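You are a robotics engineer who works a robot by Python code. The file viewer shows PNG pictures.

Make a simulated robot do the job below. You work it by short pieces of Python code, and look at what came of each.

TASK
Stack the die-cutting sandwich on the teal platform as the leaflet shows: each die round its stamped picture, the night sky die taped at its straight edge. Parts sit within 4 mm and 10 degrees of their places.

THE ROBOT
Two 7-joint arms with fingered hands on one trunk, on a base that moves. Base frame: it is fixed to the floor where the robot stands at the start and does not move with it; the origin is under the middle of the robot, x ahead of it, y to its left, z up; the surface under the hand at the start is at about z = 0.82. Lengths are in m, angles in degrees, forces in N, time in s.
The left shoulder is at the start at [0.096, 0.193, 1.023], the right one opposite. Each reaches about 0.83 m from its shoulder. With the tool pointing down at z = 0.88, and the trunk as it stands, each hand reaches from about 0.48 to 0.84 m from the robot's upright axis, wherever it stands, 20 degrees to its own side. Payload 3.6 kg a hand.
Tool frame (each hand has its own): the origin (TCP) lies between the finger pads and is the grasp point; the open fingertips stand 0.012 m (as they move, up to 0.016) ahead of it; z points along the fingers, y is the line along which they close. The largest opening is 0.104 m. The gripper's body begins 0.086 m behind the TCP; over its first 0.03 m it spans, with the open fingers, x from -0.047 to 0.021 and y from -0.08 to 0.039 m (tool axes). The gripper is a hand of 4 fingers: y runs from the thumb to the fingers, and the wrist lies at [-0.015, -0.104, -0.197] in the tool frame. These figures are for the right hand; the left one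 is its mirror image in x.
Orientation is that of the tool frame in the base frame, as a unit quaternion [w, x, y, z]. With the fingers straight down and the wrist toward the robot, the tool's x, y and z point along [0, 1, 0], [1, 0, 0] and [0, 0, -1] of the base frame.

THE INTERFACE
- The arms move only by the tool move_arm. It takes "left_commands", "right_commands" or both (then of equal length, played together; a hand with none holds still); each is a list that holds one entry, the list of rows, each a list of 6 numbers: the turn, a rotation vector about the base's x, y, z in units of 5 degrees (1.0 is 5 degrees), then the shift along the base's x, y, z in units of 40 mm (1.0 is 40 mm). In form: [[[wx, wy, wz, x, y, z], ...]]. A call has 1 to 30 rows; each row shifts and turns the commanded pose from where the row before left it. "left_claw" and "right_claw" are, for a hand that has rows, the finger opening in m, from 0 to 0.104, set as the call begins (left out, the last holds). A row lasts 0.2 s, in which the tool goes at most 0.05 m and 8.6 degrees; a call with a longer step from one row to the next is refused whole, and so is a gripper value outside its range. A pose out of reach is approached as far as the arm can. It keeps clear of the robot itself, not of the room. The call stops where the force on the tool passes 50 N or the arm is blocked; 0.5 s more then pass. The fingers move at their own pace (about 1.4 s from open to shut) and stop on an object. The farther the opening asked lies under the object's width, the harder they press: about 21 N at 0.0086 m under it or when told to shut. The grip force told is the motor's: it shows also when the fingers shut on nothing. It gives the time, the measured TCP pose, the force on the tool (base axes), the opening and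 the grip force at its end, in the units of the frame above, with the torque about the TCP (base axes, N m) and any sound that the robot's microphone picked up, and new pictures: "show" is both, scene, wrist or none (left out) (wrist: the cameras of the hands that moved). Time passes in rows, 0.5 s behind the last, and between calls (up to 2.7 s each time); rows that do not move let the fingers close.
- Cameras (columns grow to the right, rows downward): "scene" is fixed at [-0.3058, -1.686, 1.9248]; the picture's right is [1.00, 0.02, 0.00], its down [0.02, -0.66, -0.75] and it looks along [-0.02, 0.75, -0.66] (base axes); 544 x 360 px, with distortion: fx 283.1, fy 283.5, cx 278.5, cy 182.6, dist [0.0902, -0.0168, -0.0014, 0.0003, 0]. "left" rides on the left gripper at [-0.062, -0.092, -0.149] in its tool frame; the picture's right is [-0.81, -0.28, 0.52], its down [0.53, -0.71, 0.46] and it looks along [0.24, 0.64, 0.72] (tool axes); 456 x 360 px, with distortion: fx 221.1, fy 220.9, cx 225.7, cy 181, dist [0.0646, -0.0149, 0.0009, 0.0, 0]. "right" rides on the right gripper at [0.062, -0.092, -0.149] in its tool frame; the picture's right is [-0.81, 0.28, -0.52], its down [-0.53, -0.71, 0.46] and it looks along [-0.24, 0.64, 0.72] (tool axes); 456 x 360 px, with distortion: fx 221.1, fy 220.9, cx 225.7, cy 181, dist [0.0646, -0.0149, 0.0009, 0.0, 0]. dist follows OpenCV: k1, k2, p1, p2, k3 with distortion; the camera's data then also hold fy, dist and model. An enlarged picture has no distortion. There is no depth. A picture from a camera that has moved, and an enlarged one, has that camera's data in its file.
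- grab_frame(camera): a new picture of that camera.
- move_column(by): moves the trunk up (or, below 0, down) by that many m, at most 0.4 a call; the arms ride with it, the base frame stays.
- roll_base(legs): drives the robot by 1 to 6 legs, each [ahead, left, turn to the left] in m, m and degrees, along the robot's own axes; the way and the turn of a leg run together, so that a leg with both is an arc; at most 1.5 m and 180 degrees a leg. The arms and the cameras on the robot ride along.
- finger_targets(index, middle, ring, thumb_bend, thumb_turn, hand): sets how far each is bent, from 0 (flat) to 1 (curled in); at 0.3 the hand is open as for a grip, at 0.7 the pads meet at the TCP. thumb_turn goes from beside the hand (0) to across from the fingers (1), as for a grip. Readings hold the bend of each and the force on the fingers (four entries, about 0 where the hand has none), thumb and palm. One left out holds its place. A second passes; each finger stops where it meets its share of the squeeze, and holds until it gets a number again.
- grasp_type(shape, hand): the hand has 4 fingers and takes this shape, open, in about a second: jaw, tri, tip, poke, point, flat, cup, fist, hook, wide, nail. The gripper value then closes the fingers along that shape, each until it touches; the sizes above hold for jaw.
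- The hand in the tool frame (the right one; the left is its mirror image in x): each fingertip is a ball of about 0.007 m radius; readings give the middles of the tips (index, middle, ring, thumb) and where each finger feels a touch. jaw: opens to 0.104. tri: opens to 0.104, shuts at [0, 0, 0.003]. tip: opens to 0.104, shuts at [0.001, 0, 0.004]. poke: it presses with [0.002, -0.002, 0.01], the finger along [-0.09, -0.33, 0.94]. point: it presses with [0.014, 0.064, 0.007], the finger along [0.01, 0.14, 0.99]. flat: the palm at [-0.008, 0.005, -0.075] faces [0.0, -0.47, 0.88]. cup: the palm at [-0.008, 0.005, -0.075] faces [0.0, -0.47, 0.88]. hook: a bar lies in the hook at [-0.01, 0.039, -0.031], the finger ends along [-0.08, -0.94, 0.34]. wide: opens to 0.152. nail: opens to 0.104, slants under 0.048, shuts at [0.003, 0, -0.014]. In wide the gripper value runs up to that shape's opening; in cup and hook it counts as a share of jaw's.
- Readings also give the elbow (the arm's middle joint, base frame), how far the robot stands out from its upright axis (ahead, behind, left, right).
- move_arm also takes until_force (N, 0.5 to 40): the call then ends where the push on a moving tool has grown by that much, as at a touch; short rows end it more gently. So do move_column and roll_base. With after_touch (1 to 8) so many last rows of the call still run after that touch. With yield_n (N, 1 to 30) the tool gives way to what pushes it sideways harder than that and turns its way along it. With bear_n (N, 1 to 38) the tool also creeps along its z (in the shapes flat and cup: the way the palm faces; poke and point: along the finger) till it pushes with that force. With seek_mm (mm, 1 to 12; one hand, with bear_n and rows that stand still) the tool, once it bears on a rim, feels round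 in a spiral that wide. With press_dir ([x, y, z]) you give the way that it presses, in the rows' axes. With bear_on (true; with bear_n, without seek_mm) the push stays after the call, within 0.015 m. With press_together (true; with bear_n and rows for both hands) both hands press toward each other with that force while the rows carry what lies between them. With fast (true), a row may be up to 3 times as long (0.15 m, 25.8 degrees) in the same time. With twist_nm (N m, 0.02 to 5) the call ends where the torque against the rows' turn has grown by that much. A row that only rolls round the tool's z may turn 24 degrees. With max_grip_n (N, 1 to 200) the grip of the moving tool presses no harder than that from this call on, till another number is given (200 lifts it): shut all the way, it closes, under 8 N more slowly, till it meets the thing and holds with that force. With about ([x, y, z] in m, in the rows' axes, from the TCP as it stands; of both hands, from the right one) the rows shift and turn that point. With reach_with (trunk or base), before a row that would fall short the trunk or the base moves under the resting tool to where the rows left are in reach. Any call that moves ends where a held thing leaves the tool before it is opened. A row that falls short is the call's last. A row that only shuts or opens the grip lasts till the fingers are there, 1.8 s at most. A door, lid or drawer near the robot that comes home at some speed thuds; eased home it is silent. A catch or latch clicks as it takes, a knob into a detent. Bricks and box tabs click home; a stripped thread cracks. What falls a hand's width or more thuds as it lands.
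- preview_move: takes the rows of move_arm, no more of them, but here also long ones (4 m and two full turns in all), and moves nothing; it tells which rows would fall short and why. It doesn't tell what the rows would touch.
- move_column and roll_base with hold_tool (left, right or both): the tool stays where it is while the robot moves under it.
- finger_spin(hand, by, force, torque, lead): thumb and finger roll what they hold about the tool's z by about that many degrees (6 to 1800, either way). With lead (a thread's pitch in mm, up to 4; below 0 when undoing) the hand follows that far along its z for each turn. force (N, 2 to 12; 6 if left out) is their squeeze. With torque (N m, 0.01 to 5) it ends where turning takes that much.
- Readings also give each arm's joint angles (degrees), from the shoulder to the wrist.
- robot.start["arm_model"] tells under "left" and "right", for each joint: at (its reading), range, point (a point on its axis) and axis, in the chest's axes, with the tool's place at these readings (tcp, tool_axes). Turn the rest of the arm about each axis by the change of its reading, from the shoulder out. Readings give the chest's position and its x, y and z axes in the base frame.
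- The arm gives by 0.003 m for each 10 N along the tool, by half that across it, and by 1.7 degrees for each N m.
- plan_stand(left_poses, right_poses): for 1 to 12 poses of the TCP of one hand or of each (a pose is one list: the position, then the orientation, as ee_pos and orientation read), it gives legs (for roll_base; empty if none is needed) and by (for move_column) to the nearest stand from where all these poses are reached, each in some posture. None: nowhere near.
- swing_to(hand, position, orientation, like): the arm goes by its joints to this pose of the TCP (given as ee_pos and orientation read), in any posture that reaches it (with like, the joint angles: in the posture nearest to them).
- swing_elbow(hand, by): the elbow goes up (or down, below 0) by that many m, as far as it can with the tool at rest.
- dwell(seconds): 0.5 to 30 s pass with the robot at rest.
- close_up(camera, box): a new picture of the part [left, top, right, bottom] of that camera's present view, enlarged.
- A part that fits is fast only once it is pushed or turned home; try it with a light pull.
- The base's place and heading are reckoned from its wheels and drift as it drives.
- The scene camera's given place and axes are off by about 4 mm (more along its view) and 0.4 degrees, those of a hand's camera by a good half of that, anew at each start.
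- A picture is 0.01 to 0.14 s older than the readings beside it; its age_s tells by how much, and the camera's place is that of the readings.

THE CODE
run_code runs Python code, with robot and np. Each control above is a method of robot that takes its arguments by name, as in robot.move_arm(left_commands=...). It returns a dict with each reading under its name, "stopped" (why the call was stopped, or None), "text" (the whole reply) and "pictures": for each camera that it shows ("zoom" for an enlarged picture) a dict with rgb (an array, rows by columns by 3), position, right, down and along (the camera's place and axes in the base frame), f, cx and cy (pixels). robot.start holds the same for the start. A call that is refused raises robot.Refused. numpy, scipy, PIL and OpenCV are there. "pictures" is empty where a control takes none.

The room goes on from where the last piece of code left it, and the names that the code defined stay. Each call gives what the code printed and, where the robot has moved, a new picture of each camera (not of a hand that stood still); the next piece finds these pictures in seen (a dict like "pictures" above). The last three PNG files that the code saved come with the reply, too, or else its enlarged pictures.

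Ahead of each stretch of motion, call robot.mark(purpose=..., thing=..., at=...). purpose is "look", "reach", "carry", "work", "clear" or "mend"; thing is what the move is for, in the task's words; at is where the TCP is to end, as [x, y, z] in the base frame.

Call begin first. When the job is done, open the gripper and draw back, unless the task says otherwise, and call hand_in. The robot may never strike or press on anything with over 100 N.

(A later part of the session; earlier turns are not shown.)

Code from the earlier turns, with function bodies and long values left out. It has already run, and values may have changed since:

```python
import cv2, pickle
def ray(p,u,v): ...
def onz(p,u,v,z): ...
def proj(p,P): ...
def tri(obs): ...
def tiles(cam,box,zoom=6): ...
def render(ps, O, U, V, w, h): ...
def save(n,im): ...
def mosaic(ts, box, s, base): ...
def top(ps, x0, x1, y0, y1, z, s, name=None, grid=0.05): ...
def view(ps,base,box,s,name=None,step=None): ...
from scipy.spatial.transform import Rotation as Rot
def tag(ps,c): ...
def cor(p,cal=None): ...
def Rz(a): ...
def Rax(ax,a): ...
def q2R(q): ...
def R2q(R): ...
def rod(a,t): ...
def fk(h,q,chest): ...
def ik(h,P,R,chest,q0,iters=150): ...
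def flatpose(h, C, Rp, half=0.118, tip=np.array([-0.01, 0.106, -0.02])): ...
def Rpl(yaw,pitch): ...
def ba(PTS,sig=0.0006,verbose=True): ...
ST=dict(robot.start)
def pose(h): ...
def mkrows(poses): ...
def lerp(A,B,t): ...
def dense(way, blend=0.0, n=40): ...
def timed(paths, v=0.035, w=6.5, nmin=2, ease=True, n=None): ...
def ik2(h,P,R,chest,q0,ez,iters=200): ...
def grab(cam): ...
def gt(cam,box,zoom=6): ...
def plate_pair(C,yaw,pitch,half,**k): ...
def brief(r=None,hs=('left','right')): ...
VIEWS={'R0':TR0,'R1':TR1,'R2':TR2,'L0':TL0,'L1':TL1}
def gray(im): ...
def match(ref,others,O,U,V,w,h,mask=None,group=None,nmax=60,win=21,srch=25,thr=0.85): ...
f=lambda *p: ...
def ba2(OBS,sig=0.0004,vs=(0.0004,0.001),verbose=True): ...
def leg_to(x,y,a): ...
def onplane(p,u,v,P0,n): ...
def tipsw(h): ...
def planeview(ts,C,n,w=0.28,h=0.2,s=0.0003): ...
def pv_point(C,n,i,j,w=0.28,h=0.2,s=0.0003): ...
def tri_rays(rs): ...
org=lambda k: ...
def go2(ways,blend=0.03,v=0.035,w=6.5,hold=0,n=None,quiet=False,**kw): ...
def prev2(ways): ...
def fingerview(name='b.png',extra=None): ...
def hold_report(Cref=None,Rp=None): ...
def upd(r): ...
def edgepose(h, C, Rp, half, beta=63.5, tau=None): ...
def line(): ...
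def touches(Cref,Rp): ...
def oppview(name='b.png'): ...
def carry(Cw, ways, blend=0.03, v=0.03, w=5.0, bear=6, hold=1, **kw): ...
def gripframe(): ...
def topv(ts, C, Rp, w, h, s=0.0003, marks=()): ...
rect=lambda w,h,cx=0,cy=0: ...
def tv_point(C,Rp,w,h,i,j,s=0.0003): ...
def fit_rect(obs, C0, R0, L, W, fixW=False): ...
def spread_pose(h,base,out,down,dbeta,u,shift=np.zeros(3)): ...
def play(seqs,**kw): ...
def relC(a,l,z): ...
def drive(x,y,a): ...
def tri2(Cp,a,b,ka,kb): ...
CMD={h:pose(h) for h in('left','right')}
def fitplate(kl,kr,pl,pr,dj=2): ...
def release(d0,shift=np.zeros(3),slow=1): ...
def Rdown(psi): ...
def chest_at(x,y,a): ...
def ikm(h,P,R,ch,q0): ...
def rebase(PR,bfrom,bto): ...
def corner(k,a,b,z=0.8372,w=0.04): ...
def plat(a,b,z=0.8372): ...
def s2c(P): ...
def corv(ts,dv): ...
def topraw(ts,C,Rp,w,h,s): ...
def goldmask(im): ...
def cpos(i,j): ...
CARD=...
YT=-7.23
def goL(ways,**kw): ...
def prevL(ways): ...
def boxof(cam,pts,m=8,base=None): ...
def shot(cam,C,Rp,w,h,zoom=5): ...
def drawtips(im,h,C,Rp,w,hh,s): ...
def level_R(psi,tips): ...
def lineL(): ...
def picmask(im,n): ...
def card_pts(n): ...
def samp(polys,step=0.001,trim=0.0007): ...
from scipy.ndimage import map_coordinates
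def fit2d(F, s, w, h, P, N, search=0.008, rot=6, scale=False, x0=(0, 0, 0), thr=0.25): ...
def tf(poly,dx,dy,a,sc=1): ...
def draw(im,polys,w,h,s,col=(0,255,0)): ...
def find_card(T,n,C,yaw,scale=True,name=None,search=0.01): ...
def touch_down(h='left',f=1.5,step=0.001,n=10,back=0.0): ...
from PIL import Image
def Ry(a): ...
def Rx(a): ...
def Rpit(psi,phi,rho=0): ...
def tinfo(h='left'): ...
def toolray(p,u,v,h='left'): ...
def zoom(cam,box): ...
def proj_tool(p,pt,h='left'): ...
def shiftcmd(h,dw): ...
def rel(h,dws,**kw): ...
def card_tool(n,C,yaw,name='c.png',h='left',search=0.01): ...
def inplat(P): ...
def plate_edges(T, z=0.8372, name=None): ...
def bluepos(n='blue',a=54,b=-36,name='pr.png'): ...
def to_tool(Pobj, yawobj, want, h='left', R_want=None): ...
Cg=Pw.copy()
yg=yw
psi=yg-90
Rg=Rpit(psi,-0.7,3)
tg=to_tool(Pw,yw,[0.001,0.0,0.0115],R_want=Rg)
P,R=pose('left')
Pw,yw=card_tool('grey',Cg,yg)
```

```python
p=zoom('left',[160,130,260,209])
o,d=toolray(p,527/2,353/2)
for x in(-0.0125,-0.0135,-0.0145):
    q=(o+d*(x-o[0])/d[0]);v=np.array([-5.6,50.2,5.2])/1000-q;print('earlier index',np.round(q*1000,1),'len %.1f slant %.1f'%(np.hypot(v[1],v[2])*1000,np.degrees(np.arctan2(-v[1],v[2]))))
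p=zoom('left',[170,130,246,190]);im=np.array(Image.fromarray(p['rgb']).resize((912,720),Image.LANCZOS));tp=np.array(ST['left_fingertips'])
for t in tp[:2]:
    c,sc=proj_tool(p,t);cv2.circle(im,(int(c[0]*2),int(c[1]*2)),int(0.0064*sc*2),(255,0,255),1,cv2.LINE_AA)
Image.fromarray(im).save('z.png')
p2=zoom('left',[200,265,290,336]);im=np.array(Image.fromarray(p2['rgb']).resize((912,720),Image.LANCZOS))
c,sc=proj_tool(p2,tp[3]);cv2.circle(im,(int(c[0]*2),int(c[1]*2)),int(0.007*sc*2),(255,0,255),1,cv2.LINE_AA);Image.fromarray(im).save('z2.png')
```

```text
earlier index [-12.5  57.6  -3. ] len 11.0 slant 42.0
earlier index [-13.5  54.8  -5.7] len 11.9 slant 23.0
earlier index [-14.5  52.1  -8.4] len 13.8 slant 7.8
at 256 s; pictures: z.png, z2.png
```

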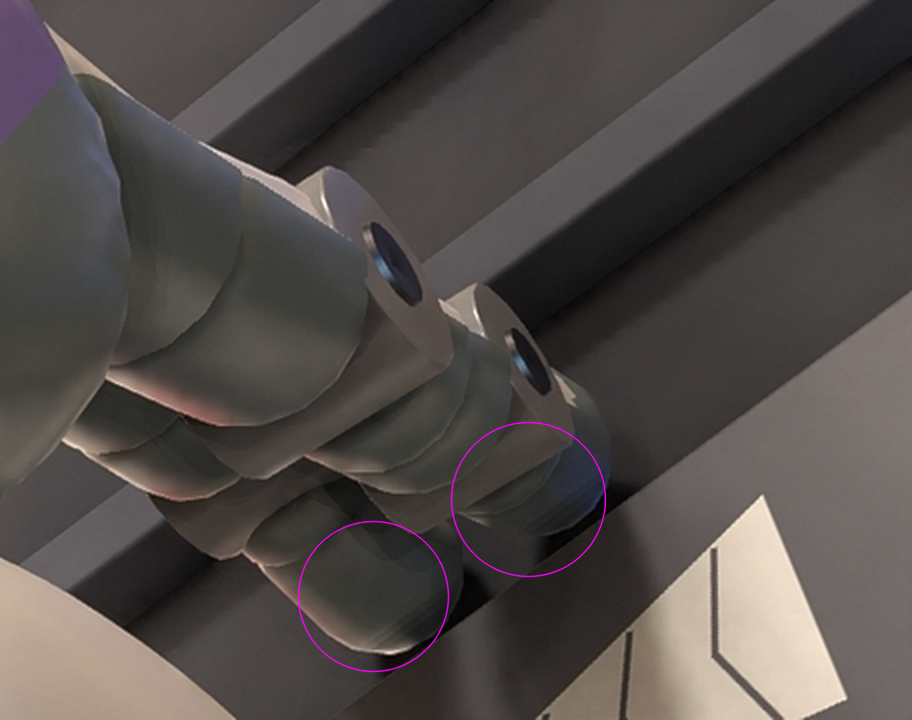

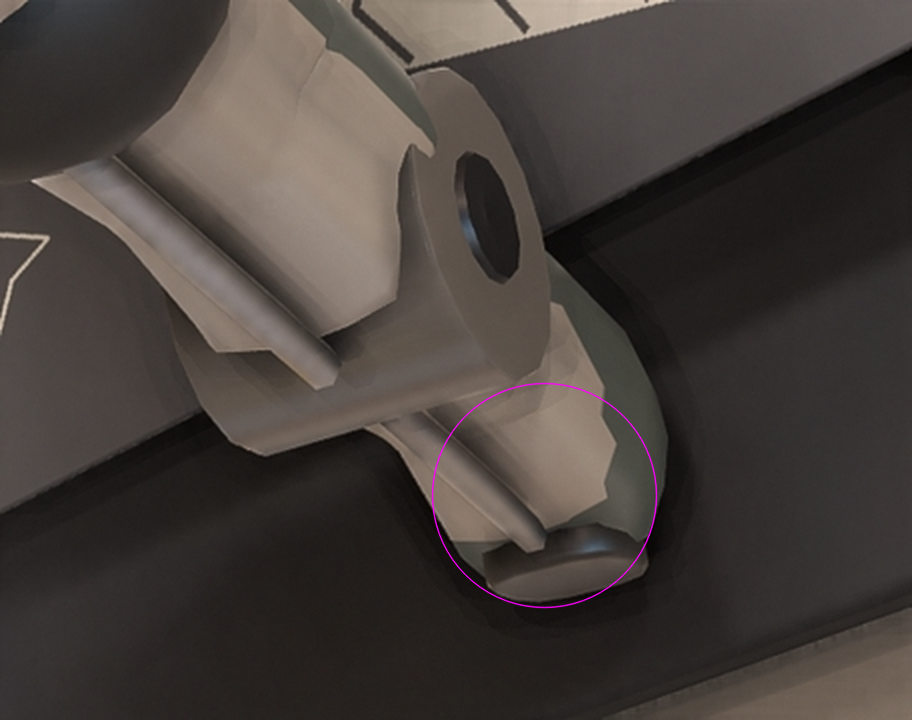

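```python
robot.mark(purpose='mend',thing='grey card',at=[0.592,0.316,0.855])
P,R=pose('left')
Rg=Rpit(yg-90,1.5,0)
tg=to_tool(Pw,yw,[0.0,0.0145,0.017],R_want=Rg)
tg=(tg[0]+[0,0,0.002],tg[1])
r=goL([(CMD['left'][0]+[0,0,0.014],CMD['left'][1]),tg],blend=0.004,n=4,max_grip_n=20)
r=upd(robot.grasp_type(shape='nail',hand='left'))
r=upd(robot.move_arm(left_commands=[[[0]*6]],left_claw=0.064));tinfo();print(ST['left_bend'])
r=upd(robot.finger_targets(index=0.16,hand='left'));tinfo();print(ST['left_bend'])
Pw,yw=card_tool('grey',Cg,yg)
```

```text
left rows 4 err mm [ -3.1 -11.8 -13. ] deg [-2.75 -3.05  0.06]
STOPPED stopped in row 3 (left hand): the held thing left the tool; the commanded pose is now the measured one
t 259.7 pos [0.5909, 0.3043, 0.8427] F [1.7, 0.6, 1.4] open 0.0631 grip 0.2 ff [0.0, 0.0, 0.0, 0.1, 1.8, 0.1]
   tips mm [[0.1, 39.2, -2.7], [9.4, -4.1, -47.2], [24.6, -6.1, -54.9], [0.0, -39.7, -4.0]] z [0.8457 0.8903 0.8987 0.8464]
   touch-tip (tool mm) [None, None, None, [4.6, -0.6, 9.2]]
[0.48, 0.93, 0.95, 0.38, 1.0]
t 261.0 pos [0.5905, 0.3041, 0.8427] F [-0.1, 0.1, 1.0] open 0.0817 grip 0.6 ff [0.1, 0.0, 0.0, 0.0, 1.7, 0.0]
   tips mm [[-6.3, 59.1, -2.1], [9.4, -4.1, -47.2], [24.6, -6.1, -54.9], [7.4, -35.4, -4.3]] z [0.8451 0.8903 0.8987 0.847 ]
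   touch-tip (tool mm) [None, None, None, [-4.5, -1.5, 9.1]]
[0.33, 0.93, 0.95, 0.39, 1.0]
grey found [0.5923 0.3117 0.8392] yaw -0.67 scale 1.0137 good 0.23
card in tool [ 1.1 -7.7  3.5] yaw rel 93.8
at 261 s; pictures: scene, left, c.png
```

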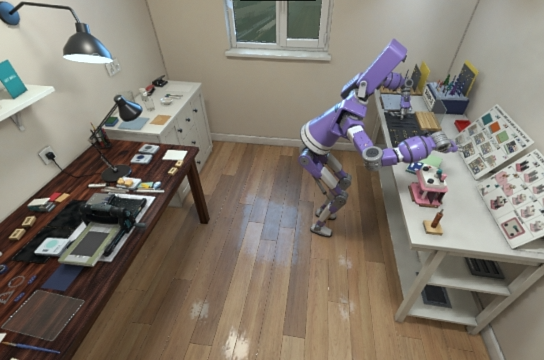

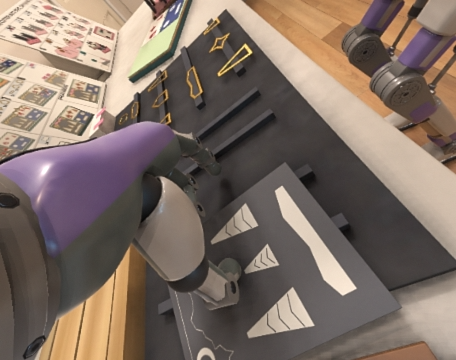

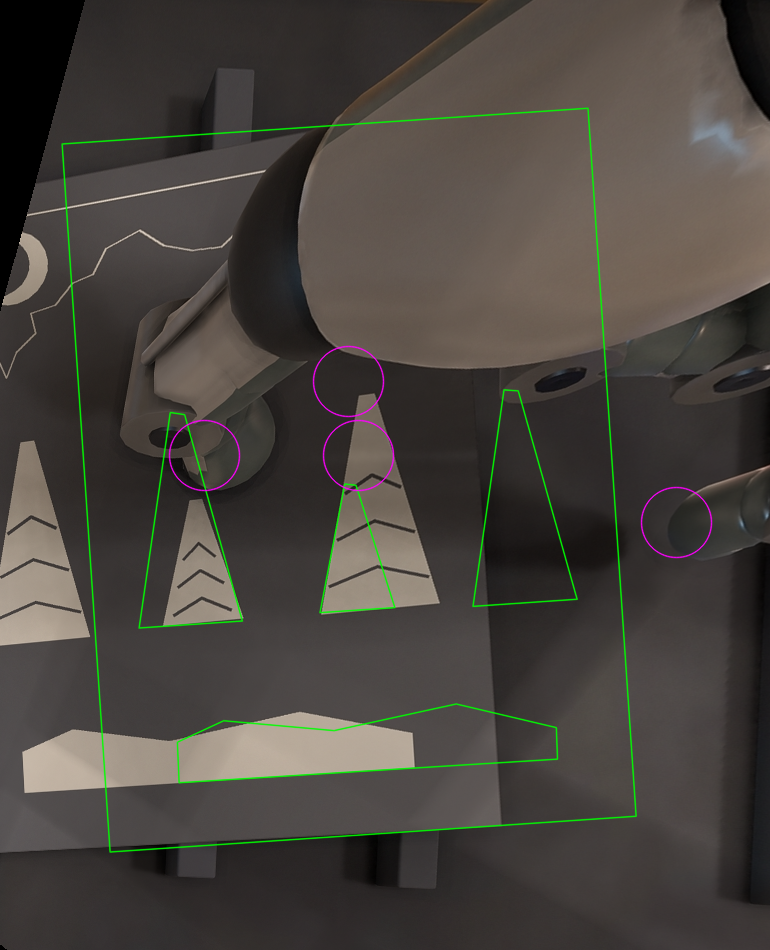

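```python
CMD['left']=pose('left')
def pose6(T,pics,C,Rc,w,h,sign=1,iters=6,name=None,outline=None):
    # refine a planar pose (C, Rc: ahead,left,up) by aligning picture outlines in the rectified view
    from scipy.optimize import least_squares
    s=0.0002;Pn,Nn=samp(pics);o=cor(T[0])['position'];C=np.array(C,float)
    for it in range(iters):
        im=topv(T,C,Rc,w,h,s);F=cv2.GaussianBlur(sign*np.log(im[...,1]+8.0).astype(np.float32),(0,0),1.2)
        at=lambda Q: map_coordinates(F,[(h/2-Q[...,1])/s,(w/2+Q[...,0])/s],order=1,mode='nearest')
        rng=[0.003,0.002,0.0012,0.0008,0.0006,0.0006,0.0005,0.0005][it];t=np.arange(-rng,rng+1e-9,0.00005)
        pr=at(Pn[:,None]+Nn[:,None]*(t[None,:,None]-0.0002))-at(Pn[:,None]+Nn[:,None]*(t[None,:,None]+0.0002))
        d=t[pr.argmax(1)];st=pr.max(1);ok=(st>0.35*np.percentile(st,90))&(np.abs(d)<rng-1e-6)
        def res(x):
            R2=Rc@Rot.from_rotvec(x[3:]).as_matrix();W=C+x[:3]+Pn[ok,1:2]*R2[:,0]-Pn[ok,0:1]*R2[:,1]
            k=((C-o)@Rc[:,2])/((W-o)@Rc[:,2]);Q=(o+(W-o)*k[:,None]-C)@Rc;Q=np.c_[-Q[:,1],Q[:,0]]
            return np.r_[(((Q-Pn[ok])*Nn[ok]).sum(1)-d[ok])/0.0002,x[3:]*2]
        x=least_squares(res,np.zeros(6),loss='cauchy',x_scale=[1e-3]*3+[1e-2]*3).x
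        C=C+x[:3];Rc=Rc@Rot.from_rotvec(x[3:]).as_matrix()
    im=topv(T,C,Rc,w,h,s);draw(im,list(pics)+([outline] if outline is not None else []),w,h,s)
    if name: save(name,im)
    print('pose',np.round(C,4),'ypr',np.round(Rot.from_matrix(Rc).as_euler('ZYX',degrees=True),2),'good %.2f'%ok.mean());return C,Rc
Cq=np.array([0.5923,0.3026,0.8368])+Rz(yg)@[-0.001,0.0375,0];Rq=Rz(yg+4.5)@Rx(-9)
T=shot('left',Cq,Rz(yg),0.13,0.16,zoom=5)
Cq,Rq=pose6(T,CARD['grey']['pics'],Cq,Rq,0.16,0.19,iters=8,name='c.png',outline=rect(0.104,0.14))
for a,b in((1,1),(1,-1),(-1,1),(-1,-1),(0,1),(0,-1)): print(a,b,np.round(Cq+Rq@[a*0.07,b*0.052,0],4))
im=topv(shot('left',[0.59,0.36,0.828],Rz(YT),0.2,0.26,zoom=3),[0.59,0.34,0.828],Rz(YT),0.24,0.28,0.0003);save('t.png',im)
tinfo()
```

```text
pose [0.5929 0.341  0.8366] ypr [-1.38  1.58 -8.18] good 0.86
1 1 [0.6639 0.3908 0.8273]
1 -1 [0.6618 0.2879 0.8421]
-1 1 [0.524  0.3942 0.8311]
-1 -1 [0.5219 0.2913 0.8459]
0 1 [0.5939 0.3925 0.8292]
0 -1 [0.5919 0.2896 0.844 ]
t 261.0 pos [0.5905, 0.3041, 0.8427] F [-0.1, 0.1, 1.0] open 0.0817 grip 0.6 ff [0.1, 0.0, 0.0, 0.0, 1.7, 0.0]
   tips mm [[-6.3, 59.1, -2.1], [9.4, -4.1, -47.2], [24.6, -6.1, -54.9], [7.4, -35.4, -4.3]] z [0.8451 0.8903 0.8987 0.847 ]
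   touch-tip (tool mm) [None, None, None, [-4.5, -1.5, 9.1]]
at 261 s; pictures: c.png, t.png
```

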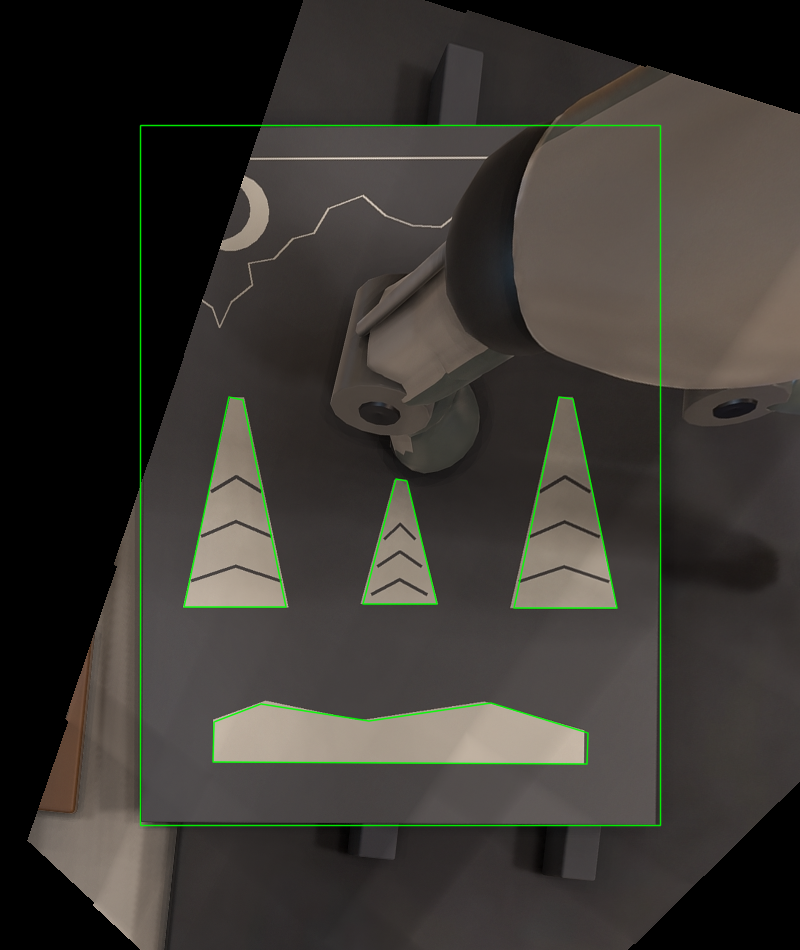

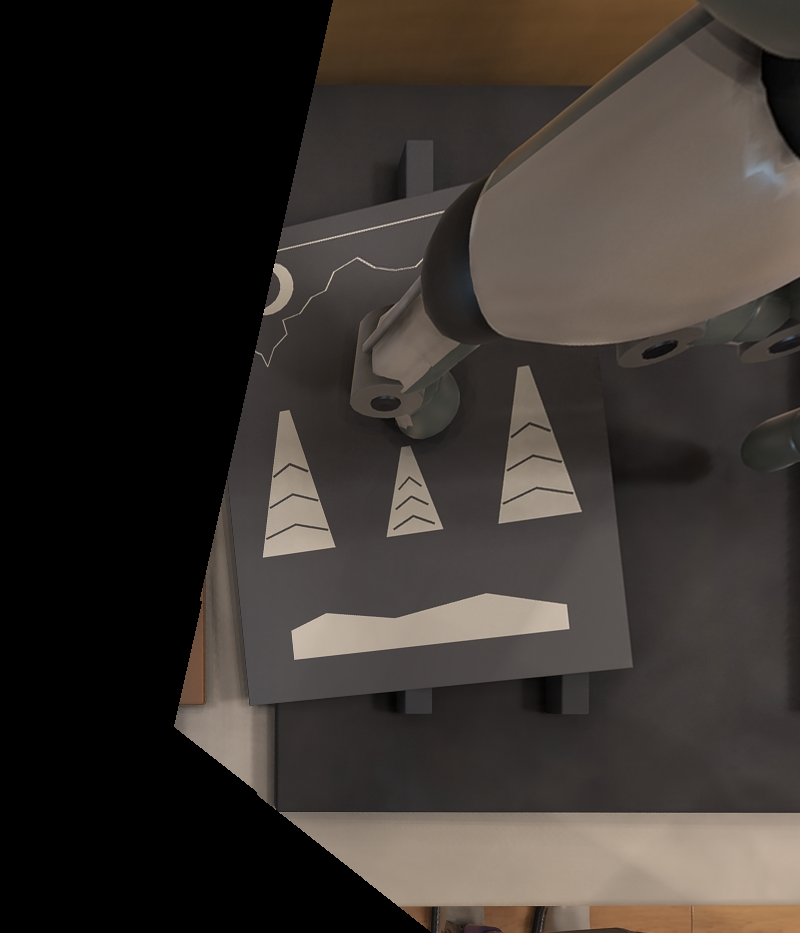

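```python
p=zoom('scene',[375,82,451,142]);Image.fromarray(p['rgb']).resize((1088,720),Image.LANCZOS).save('z.png')
p=zoom('left',[300,280,456,360]);Image.fromarray(p['rgb']).resize((912,720),Image.LANCZOS).save('z2.png')
print(list(VIEWS.keys()) if isinstance(VIEWS,dict) else len(VIEWS))
```

```text
['R0', 'R1', 'R2', 'L0', 'L1', 'L3', 'R3', 'L4', 'R4', 'L5', 'R5', 'L6', 'R6', 'L7', 'R7', 'L8', 'R8', 'L9', 'R9', 'L10', 'R10', 'L11', 'R11', 'L12', 'R12', 'L13', 'R13']
at 261 s; pictures: z.png, z2.png
```

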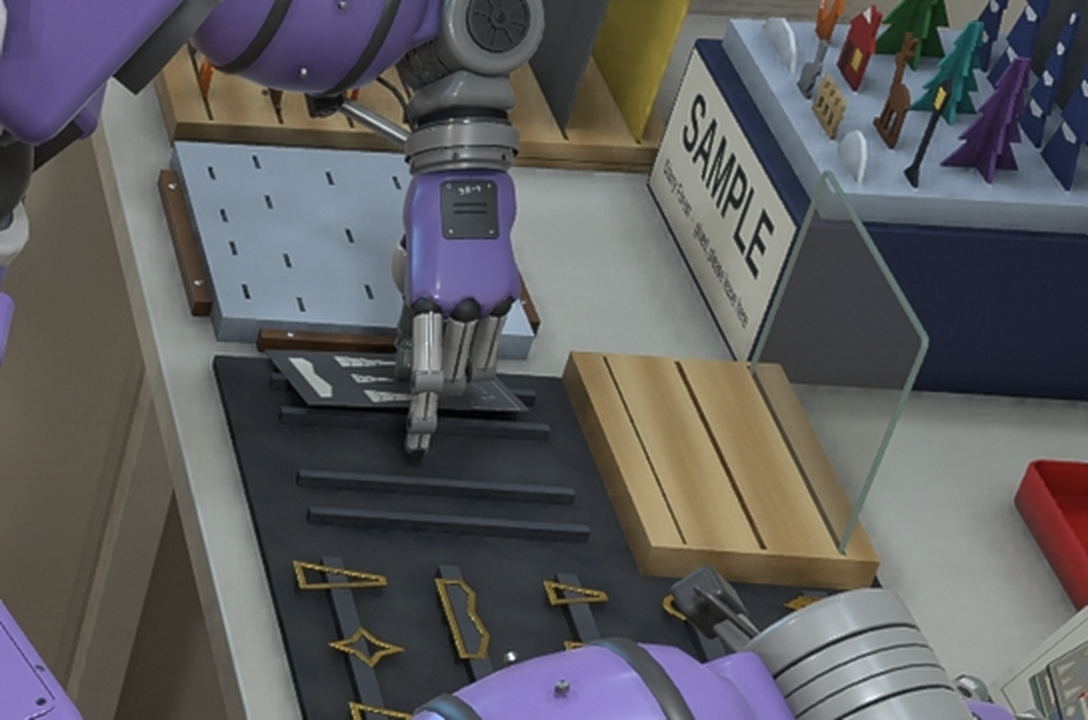

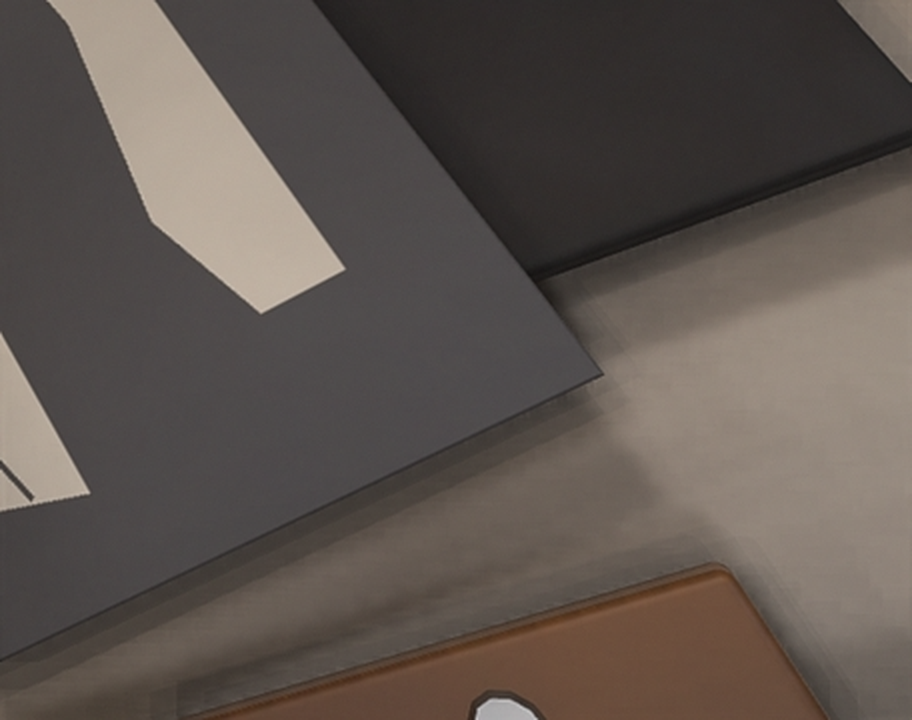

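```python
def goS(ways,**kw):
    r=goL(ways,**kw)
    if r['stopped']:
        CMD['left']=pose('left');raise RuntimeError('stopped: '+r['stopped'])
    return r
P,R=pose('left');CMD['left']=(P,R)
Rg=Rpit(yg-90,0,0);tip=np.array([0.593,0.322,0.862]);Pn=tip-Rg@[-0.014,0.064,0.007]
robot.mark(purpose='mend',thing='grey card',at=list(map(float,Pn)))
r=goS([(P+[0,0,0.022],R),(Pn+[0,0,0.008],Rg)],blend=0.012,n=7);tinfo();print(ST['left_bend'])
p=zoom('left',[160,120,260,199]);Image.fromarray(p['rgb']).resize((912,720),Image.LANCZOS).save('z.png')
p2=zoom('left',[190,235,280,306]);Image.fromarray(p2['rgb']).resize((912,720),Image.LANCZOS).save('z2.png')
T=shot('left',Cq,Rz(yg),0.13,0.16,zoom=5)
Cq,Rq=pose6(T,CARD['grey']['pics'],Cq,Rq,0.16,0.19,iters=8,name='c.png',outline=rect(0.104,0.14))
```

```text
left rows 7 err mm [-0.7  0.5 -2.8] deg [-0.23  0.01  0.09]
t 262.9 pos [0.6113, 0.3852, 0.8742] F [-0.3, -0.5, 1.2] open 0.0976 grip 0.1 ff [0.0, 0.0, 0.0, 0.0, 0.0, 0.0]
   tips mm [[-9.1, 74.9, -6.2], [9.4, -4.1, -47.2], [24.6, -6.1, -54.9], [7.4, -35.4, -4.3]] z [0.8807 0.9214 0.9291 0.8784]
   touch-tip (tool mm) [None, None, None, None]
[0.19, 0.93, 0.95, 0.38, 1.0]
pose [0.5937 0.3433 0.8388] ypr [-1.17  0.93 -7.95] good 0.94
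at 263 s; pictures: scene, left, z.png, z2.png, c.png
```

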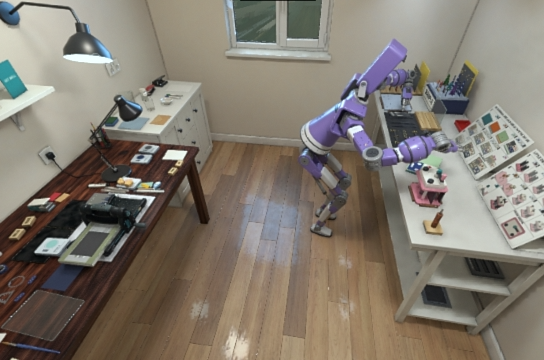

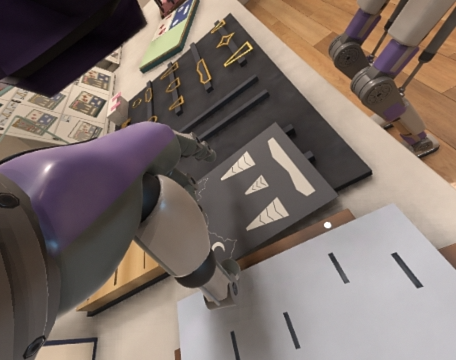

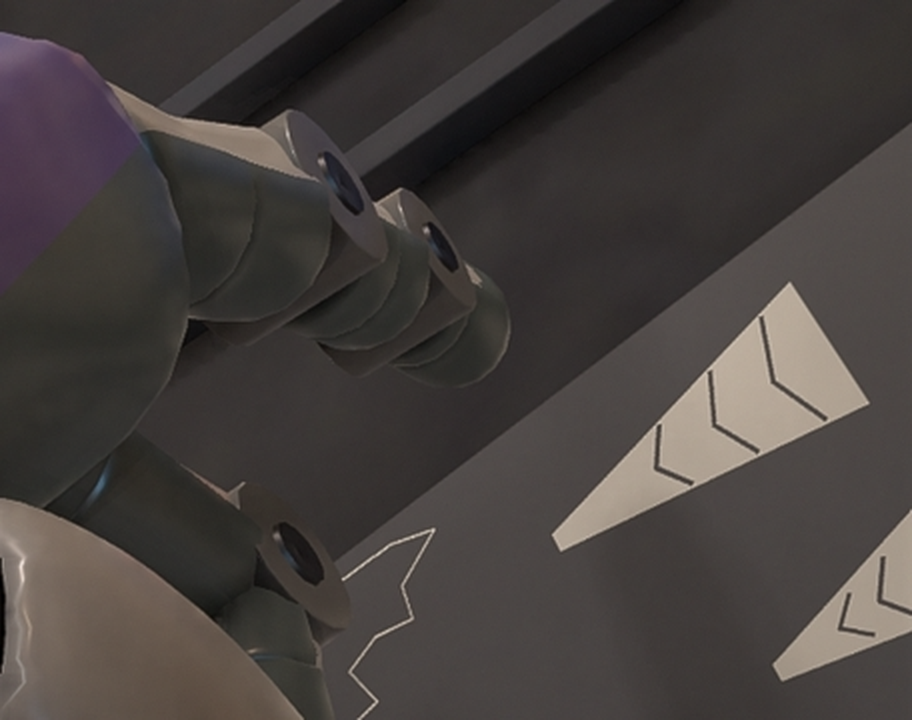

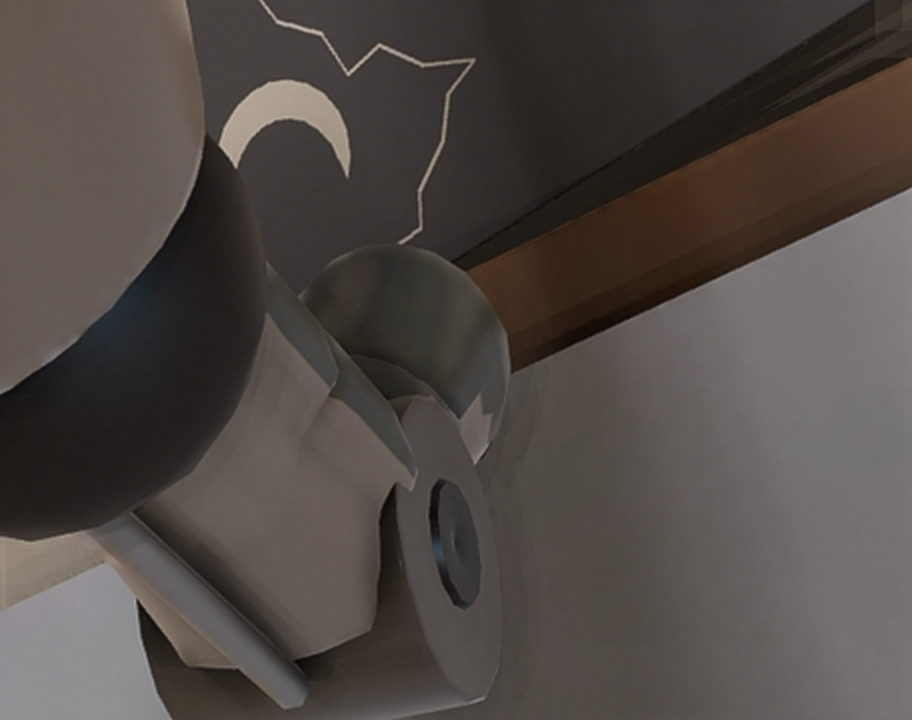

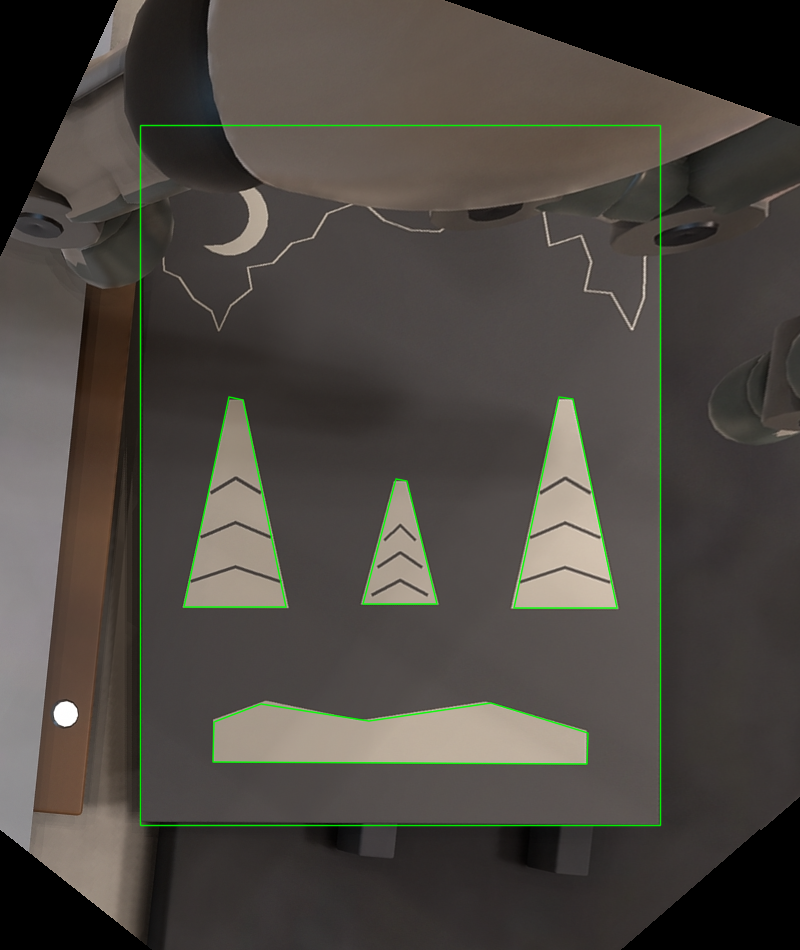

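```python
def onx(p,u,v,x):
    o,d=toolray(p,u/2,v/2);return (o+d*(x-o[0])/d[0])*1000
for x0 in(-0.008,-0.009,-0.010):
  for hw in(0.007,0.008):
    b=onx(p,455,333,x0);dd=onx(p,440,245,x0-hw);pp=onx(p,343,182,x0-hw-0.001);v=b-dd;v2=dd-pp
    print(x0,hw,np.round(b,1),np.round(dd,1),np.round(pp,1),'len %.1f slant %.1f | len %.1f slant %.1f'%(np.hypot(v[1],v[2]),np.degrees(np.arctan2(-v[1],v[2])),np.hypot(v2[1],v2[2]),np.degrees(np.arctan2(-v2[1],v2[2]))))
ps=zoom('scene',[395,100,425,125]);Image.fromarray(ps['rgb']).resize((1088,720),Image.LANCZOS).save('z.png')
```

```text
-0.008 0.007 [-8.  75.4 -5.4] [-15.   72.2 -19.1] [-16.   61.7 -40. ] len 14.0 slant -13.1 | len 23.5 slant -26.8
-0.008 0.008 [-8.  75.4 -5.4] [-16.   68.9 -21.7] [-17.   58.5 -42.3] len 17.6 slant -21.7 | len 23.1 slant -26.9
-0.009 0.007 [-9.  72.5 -7.9] [-16.   68.9 -21.7] [-17.   58.5 -42.3] len 14.2 slant -14.4 | len 23.1 slant -26.9
-0.009 0.008 [-9.  72.5 -7.9] [-17.   65.6 -24.3] [-18.   55.3 -44.5] len 17.8 slant -22.7 | len 22.7 slant -26.9
-0.01 0.007 [-10.   69.5 -10.5] [-17.   65.6 -24.3] [-18.   55.3 -44.5] len 14.4 slant -15.8 | len 22.7 slant -26.9
-0.01 0.008 [-10.   69.5 -10.5] [-18.   62.3 -27. ] [-19.   52.1 -46.8] len 18.0 slant -23.7 | len 22.3 slant -27.0
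at 263 s; pictures: z.png
```

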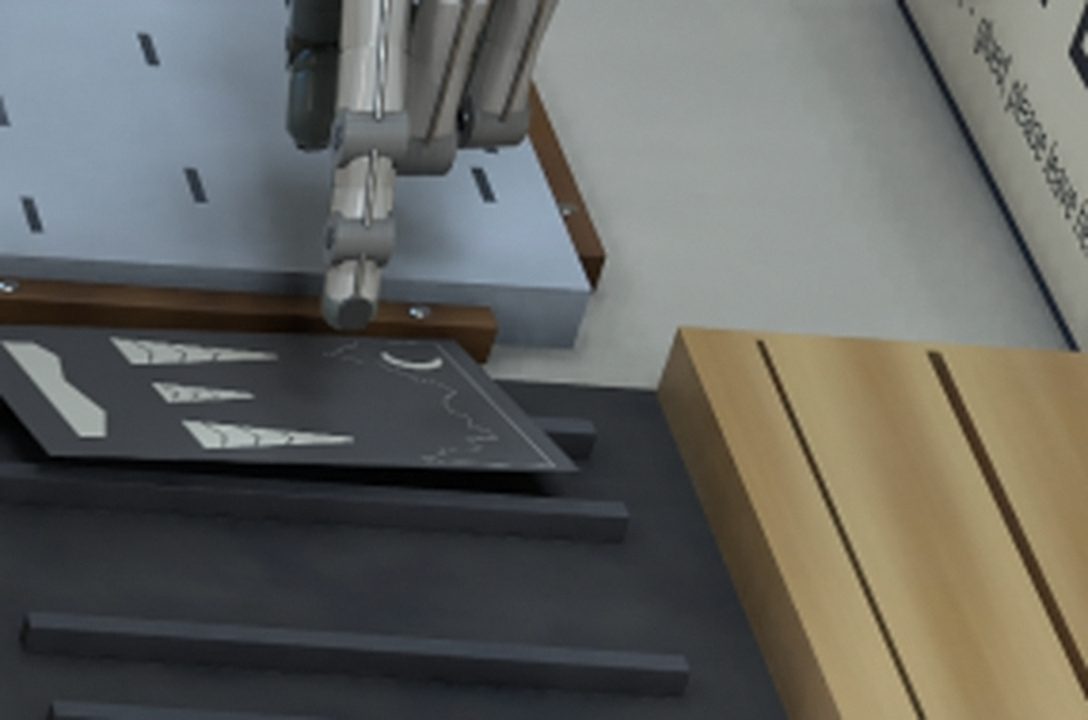

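```python
Rg=Rpit(yg-90,12,0);ball=np.array([0.5935,0.3225,0.8495]);Pn=ball-Rg@[-0.0092,0.077,-0.0075]
print(Pn,'thumb',Pn+Rg@[0.0074,-0.0354,0.005])
robot.mark(purpose='mend',thing='grey card',at=list(map(float,Pn-[0,0,0.006])))
r=goS([(Pn,Rg)],n=4);tinfo();print(tipsw('left')[0])
r=touch_down('left',f=2,step=0.0012,n=9);tinfo();print(tipsw('left')[0])
Pw,yw=card_tool('grey',[0.5935,0.342,0.837],-1.3)
```

```text
[0.6088 0.3984 0.8582] thumb [0.619  0.4334 0.8606]
left rows 4 err mm [ 1.3  1.9 -1.6] deg [-0.05  0.12  0.19]
t 264.2 pos [0.6101, 0.4003, 0.8566] F [0.7, -0.2, -0.1] open 0.0981 grip 0.1 ff [0.0, 0.0, 0.0, 0.0, 0.1, 0.1]
   tips mm [[-7.6, 75.4, -5.8], [9.4, -4.1, -47.2], [24.6, -6.1, -54.9], [7.4, -35.4, -4.3]] z [0.8467 0.9036 0.9115 0.8681]
   touch-tip (tool mm) [None, None, None, None]
[0.5968 0.3261 0.8467]
['a touch in row 8; it went on from row 10'] [0.6096, 0.3983, 0.8509] [0.6, -1.2, 1.3]
t 266.9 pos [0.6096, 0.3983, 0.8509] F [0.6, -1.2, 1.3] open 0.0992 grip 0.9 ff [2.1, 0.0, 0.0, 0.1, 0.0, 0.1]
   tips mm [[-8.0, 76.8, -6.0], [9.4, -4.1, -47.2], [24.6, -6.1, -54.9], [7.4, -35.4, -4.3]] z [0.8413 0.898  0.9059 0.8622]
   touch-tip (tool mm) [[-0.2, 1.2, 4.7], None, None, None]
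[0.5956 0.3227 0.8413]
grey found [0.5934 0.3413 0.8384] yaw -1.57 scale 1.0081 good 0.63
card in tool [-11.7  59.4   0.5] yaw rel 92.9
at 267 s; pictures: scene, left, c.png
```

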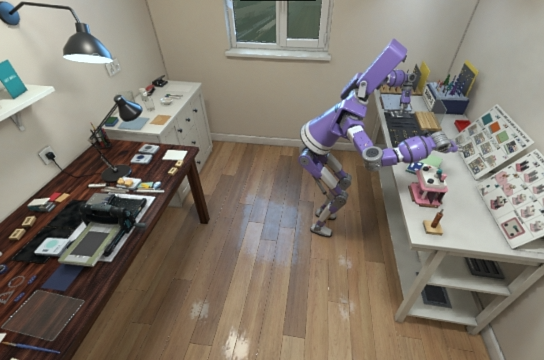

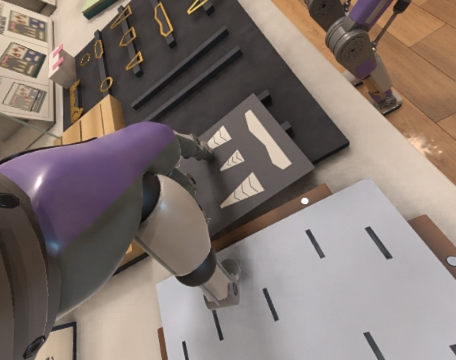

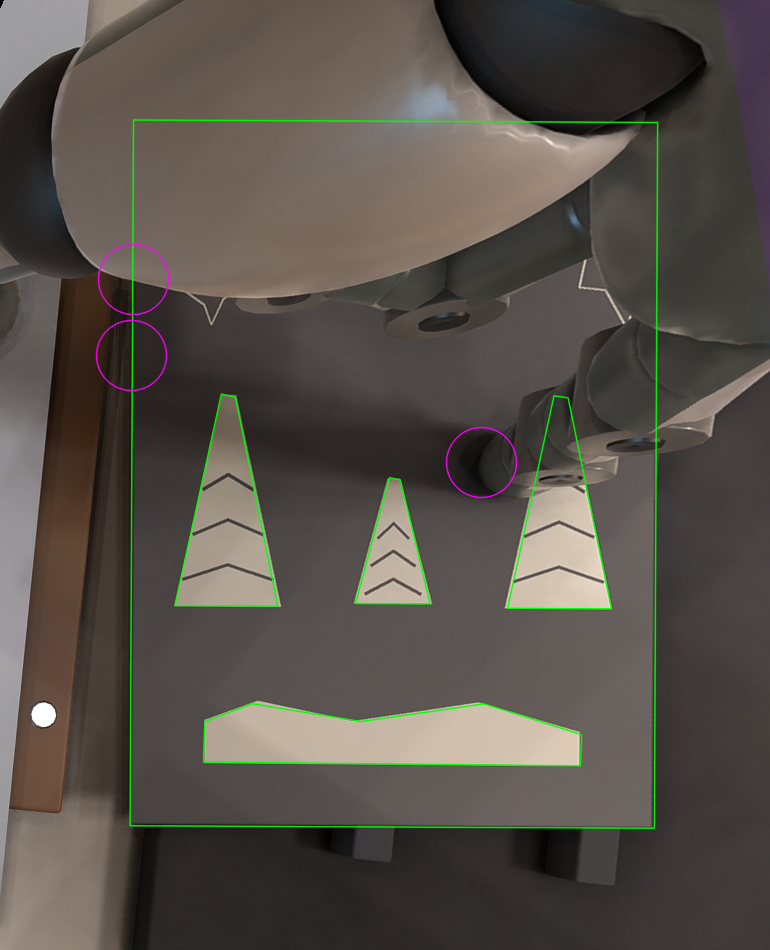

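```python
d=Rz(YT)@[0,-0.026,0]
robot.mark(purpose='mend',thing='grey card',at=list(map(float,pose('left')[0]+d)))
r=rel('left',[d*f for f in(0.1,0.2,0.2,0.2,0.2,0.1)],bear_n=2,press_dir=[0,0,-1]);tinfo();print(tipsw('left')[0])
CMD['left']=pose('left')
Pw,yw=card_tool('grey',np.array([0.5934,0.3413,0.837])+d*0.9,-1.5,search=0.012)
```

```text
t 268.6 pos [0.6042, 0.3731, 0.8508] F [0.0, 1.4, 1.9] open 0.0991 grip 1.3 ff [2.3, 0.0, 0.1, 0.0, 0.0, 0.0]
   tips mm [[-8.0, 76.8, -6.0], [9.4, -4.1, -47.2], [24.6, -6.1, -54.9], [7.4, -35.4, -4.3]] z [0.8416 0.8979 0.9058 0.862 ]
   touch-tip (tool mm) [[0.4, 1.9, 5.6], None, None, None]
[0.5904 0.2975 0.8416]
grey found [0.5922 0.3136 0.8405] yaw -1.72 scale 1.0204 good 0.18
card in tool [-7.4 61.1 -1.8] yaw rel 92.7
at 269 s; pictures: scene, left, c.png
```

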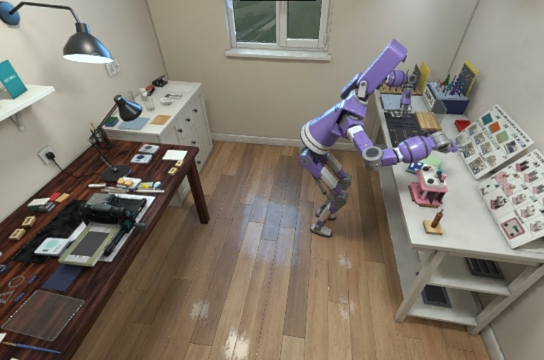

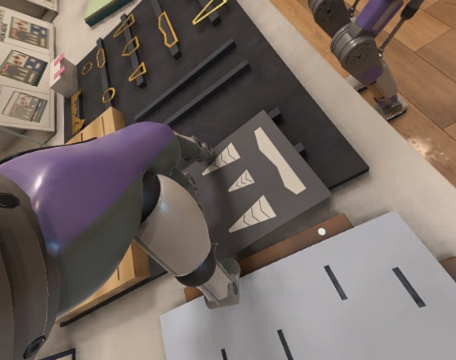

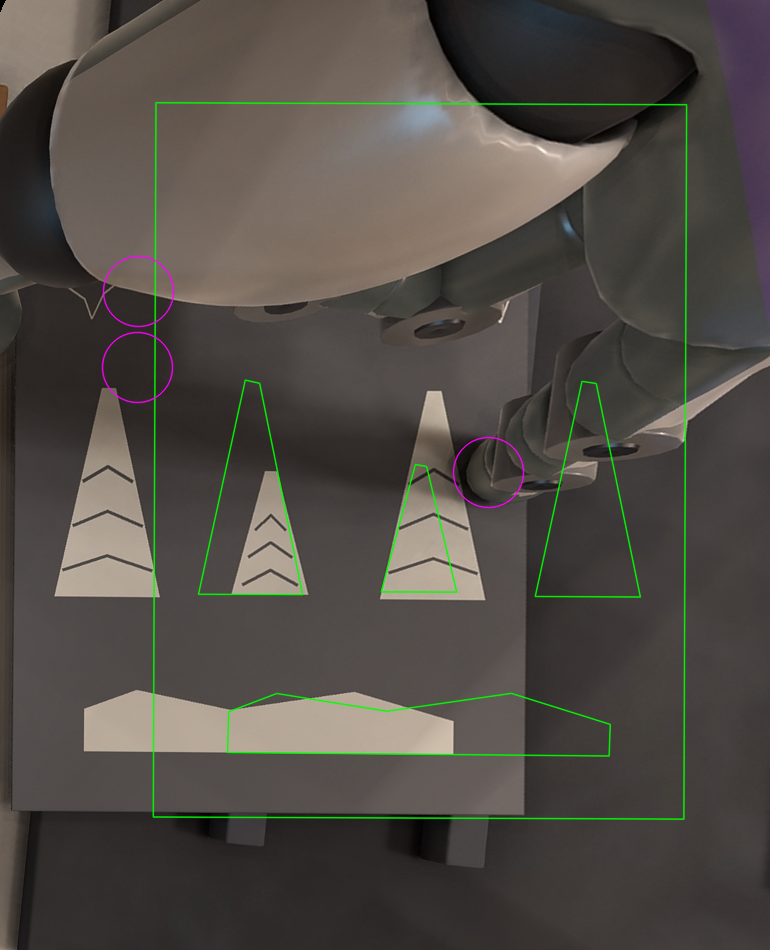

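```python
P,R=pose('left');CMD['left']=(P,R)
yg=-1.6;Cg=np.array([0.5934,0.3413,0.837])
Rg=Rpit(yg-90,0,0);Pn=Cg+Rz(yg)@[-0.002,0.052-0.035,0]+[0,0,0.025]
robot.mark(purpose='mend',thing='grey card',at=list(map(float,Pn)))
r=goS([(P+[0,0,0.009],R),(Pn,Rg)],blend=0.004,n=5)
r=upd(robot.finger_targets(index=0.31,thumb_turn=0.9,hand='left'));tinfo();print(ST['left_bend'])
p2=zoom('left',[190,235,280,306]);Image.fromarray(p2['rgb']).resize((912,720),Image.LANCZOS).save('z2.png')
T=shot('left',Cq,Rz(yg),0.13,0.16,zoom=5)
Cq,Rq=pose6(T,CARD['grey']['pics'],Cq,Rq,0.16,0.19,iters=8,name='c.png',outline=rect(0.104,0.14))
```

```text
left rows 5 err mm [ 0.6  0.2 -0.4] deg [ 0.69 -0.12 -0.23]
t 271.4 pos [0.5924, 0.3587, 0.8614] F [0.7, 0.1, -0.7] open 0.0835 grip 0.0 ff [0.1, 0.0, 0.1, 0.0, 0.0, 0.0]
   tips mm [[-6.0, 56.6, 3.7], [9.4, -4.1, -47.2], [24.6, -6.1, -54.9], [-32.2, -39.6, -6.6]] z [0.857  0.9087 0.9164 0.8684]
   touch-tip (tool mm) [None, None, None, None]
[0.33, 0.93, 0.95, 0.4, 0.8]
pose [0.592  0.3408 0.8375] ypr [-1.87  0.09 -0.08] good 0.74
at 271 s; pictures: scene, left, z2.png, c.png
```

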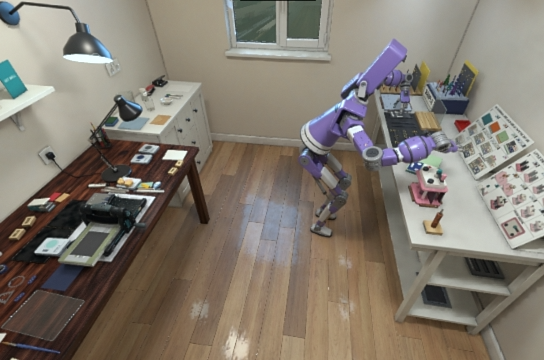

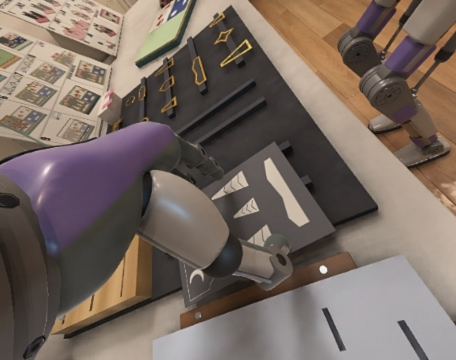

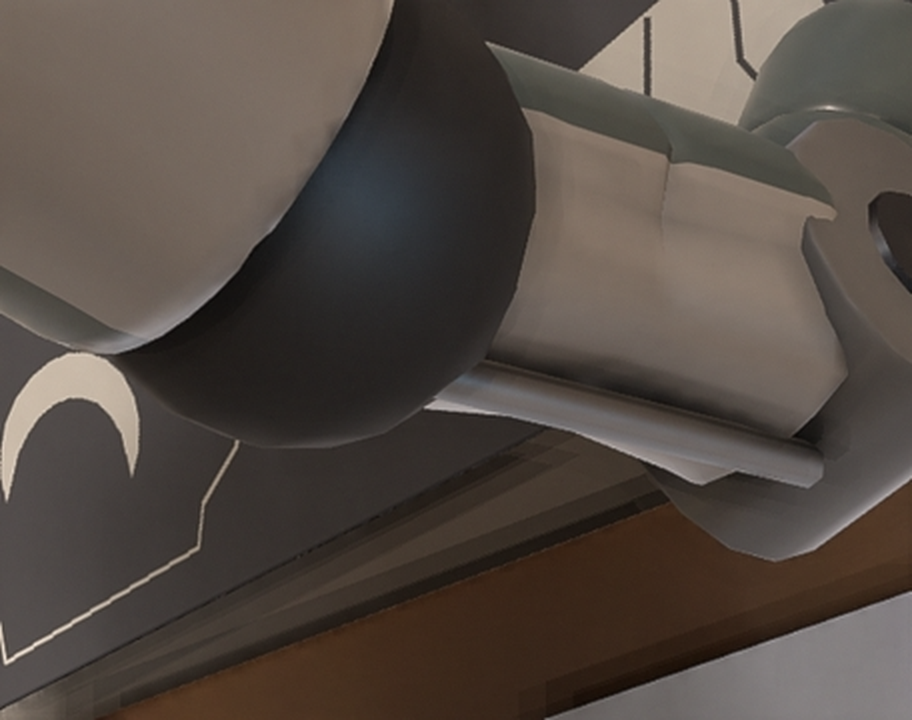

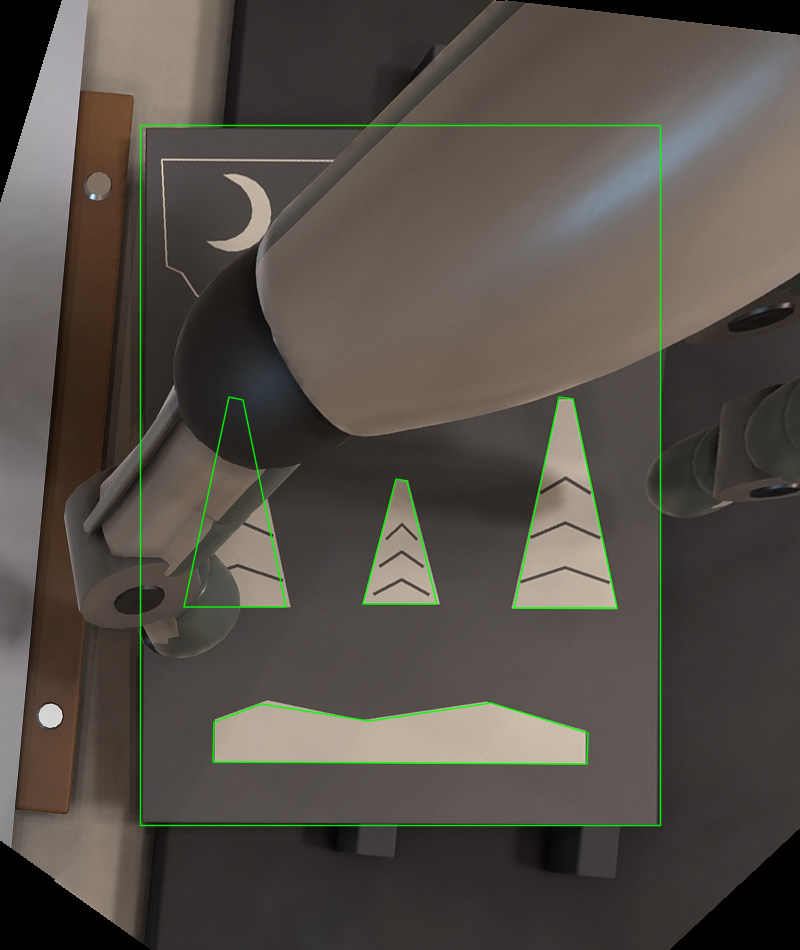

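```python
r=upd(robot.finger_targets(index=0.17,thumb_turn=0.985,hand='left'));tinfo();print(ST['left_bend'])
p2=zoom('left',[190,235,280,306]);Image.fromarray(p2['rgb']).resize((912,720),Image.LANCZOS).save('z2.png')
Pw,yw=card_tool('grey',Cq,-1.9)
```

```text
t 272.7 pos [0.5924, 0.3587, 0.8614] F [0.2, -0.3, -0.8] open 0.0936 grip 0.0 ff [0.0, 0.0, 0.0, 0.0, 0.1, 0.0]
   tips mm [[-7.2, 65.9, 0.3], [9.4, -4.1, -47.2], [24.6, -6.1, -54.9], [-31.7, -39.9, -6.9]] z [0.8603 0.9087 0.9164 0.8687]
   touch-tip (tool mm) [None, None, None, None]
[0.24, 0.93, 0.95, 0.38, 0.79]
grey found [0.592  0.3409 0.8376] yaw -1.87 scale 1.0003 good 0.58
card in tool [ 0.1 18.1 23.6] yaw rel 90.0
at 273 s; pictures: scene, left, z2.png, c.png
```

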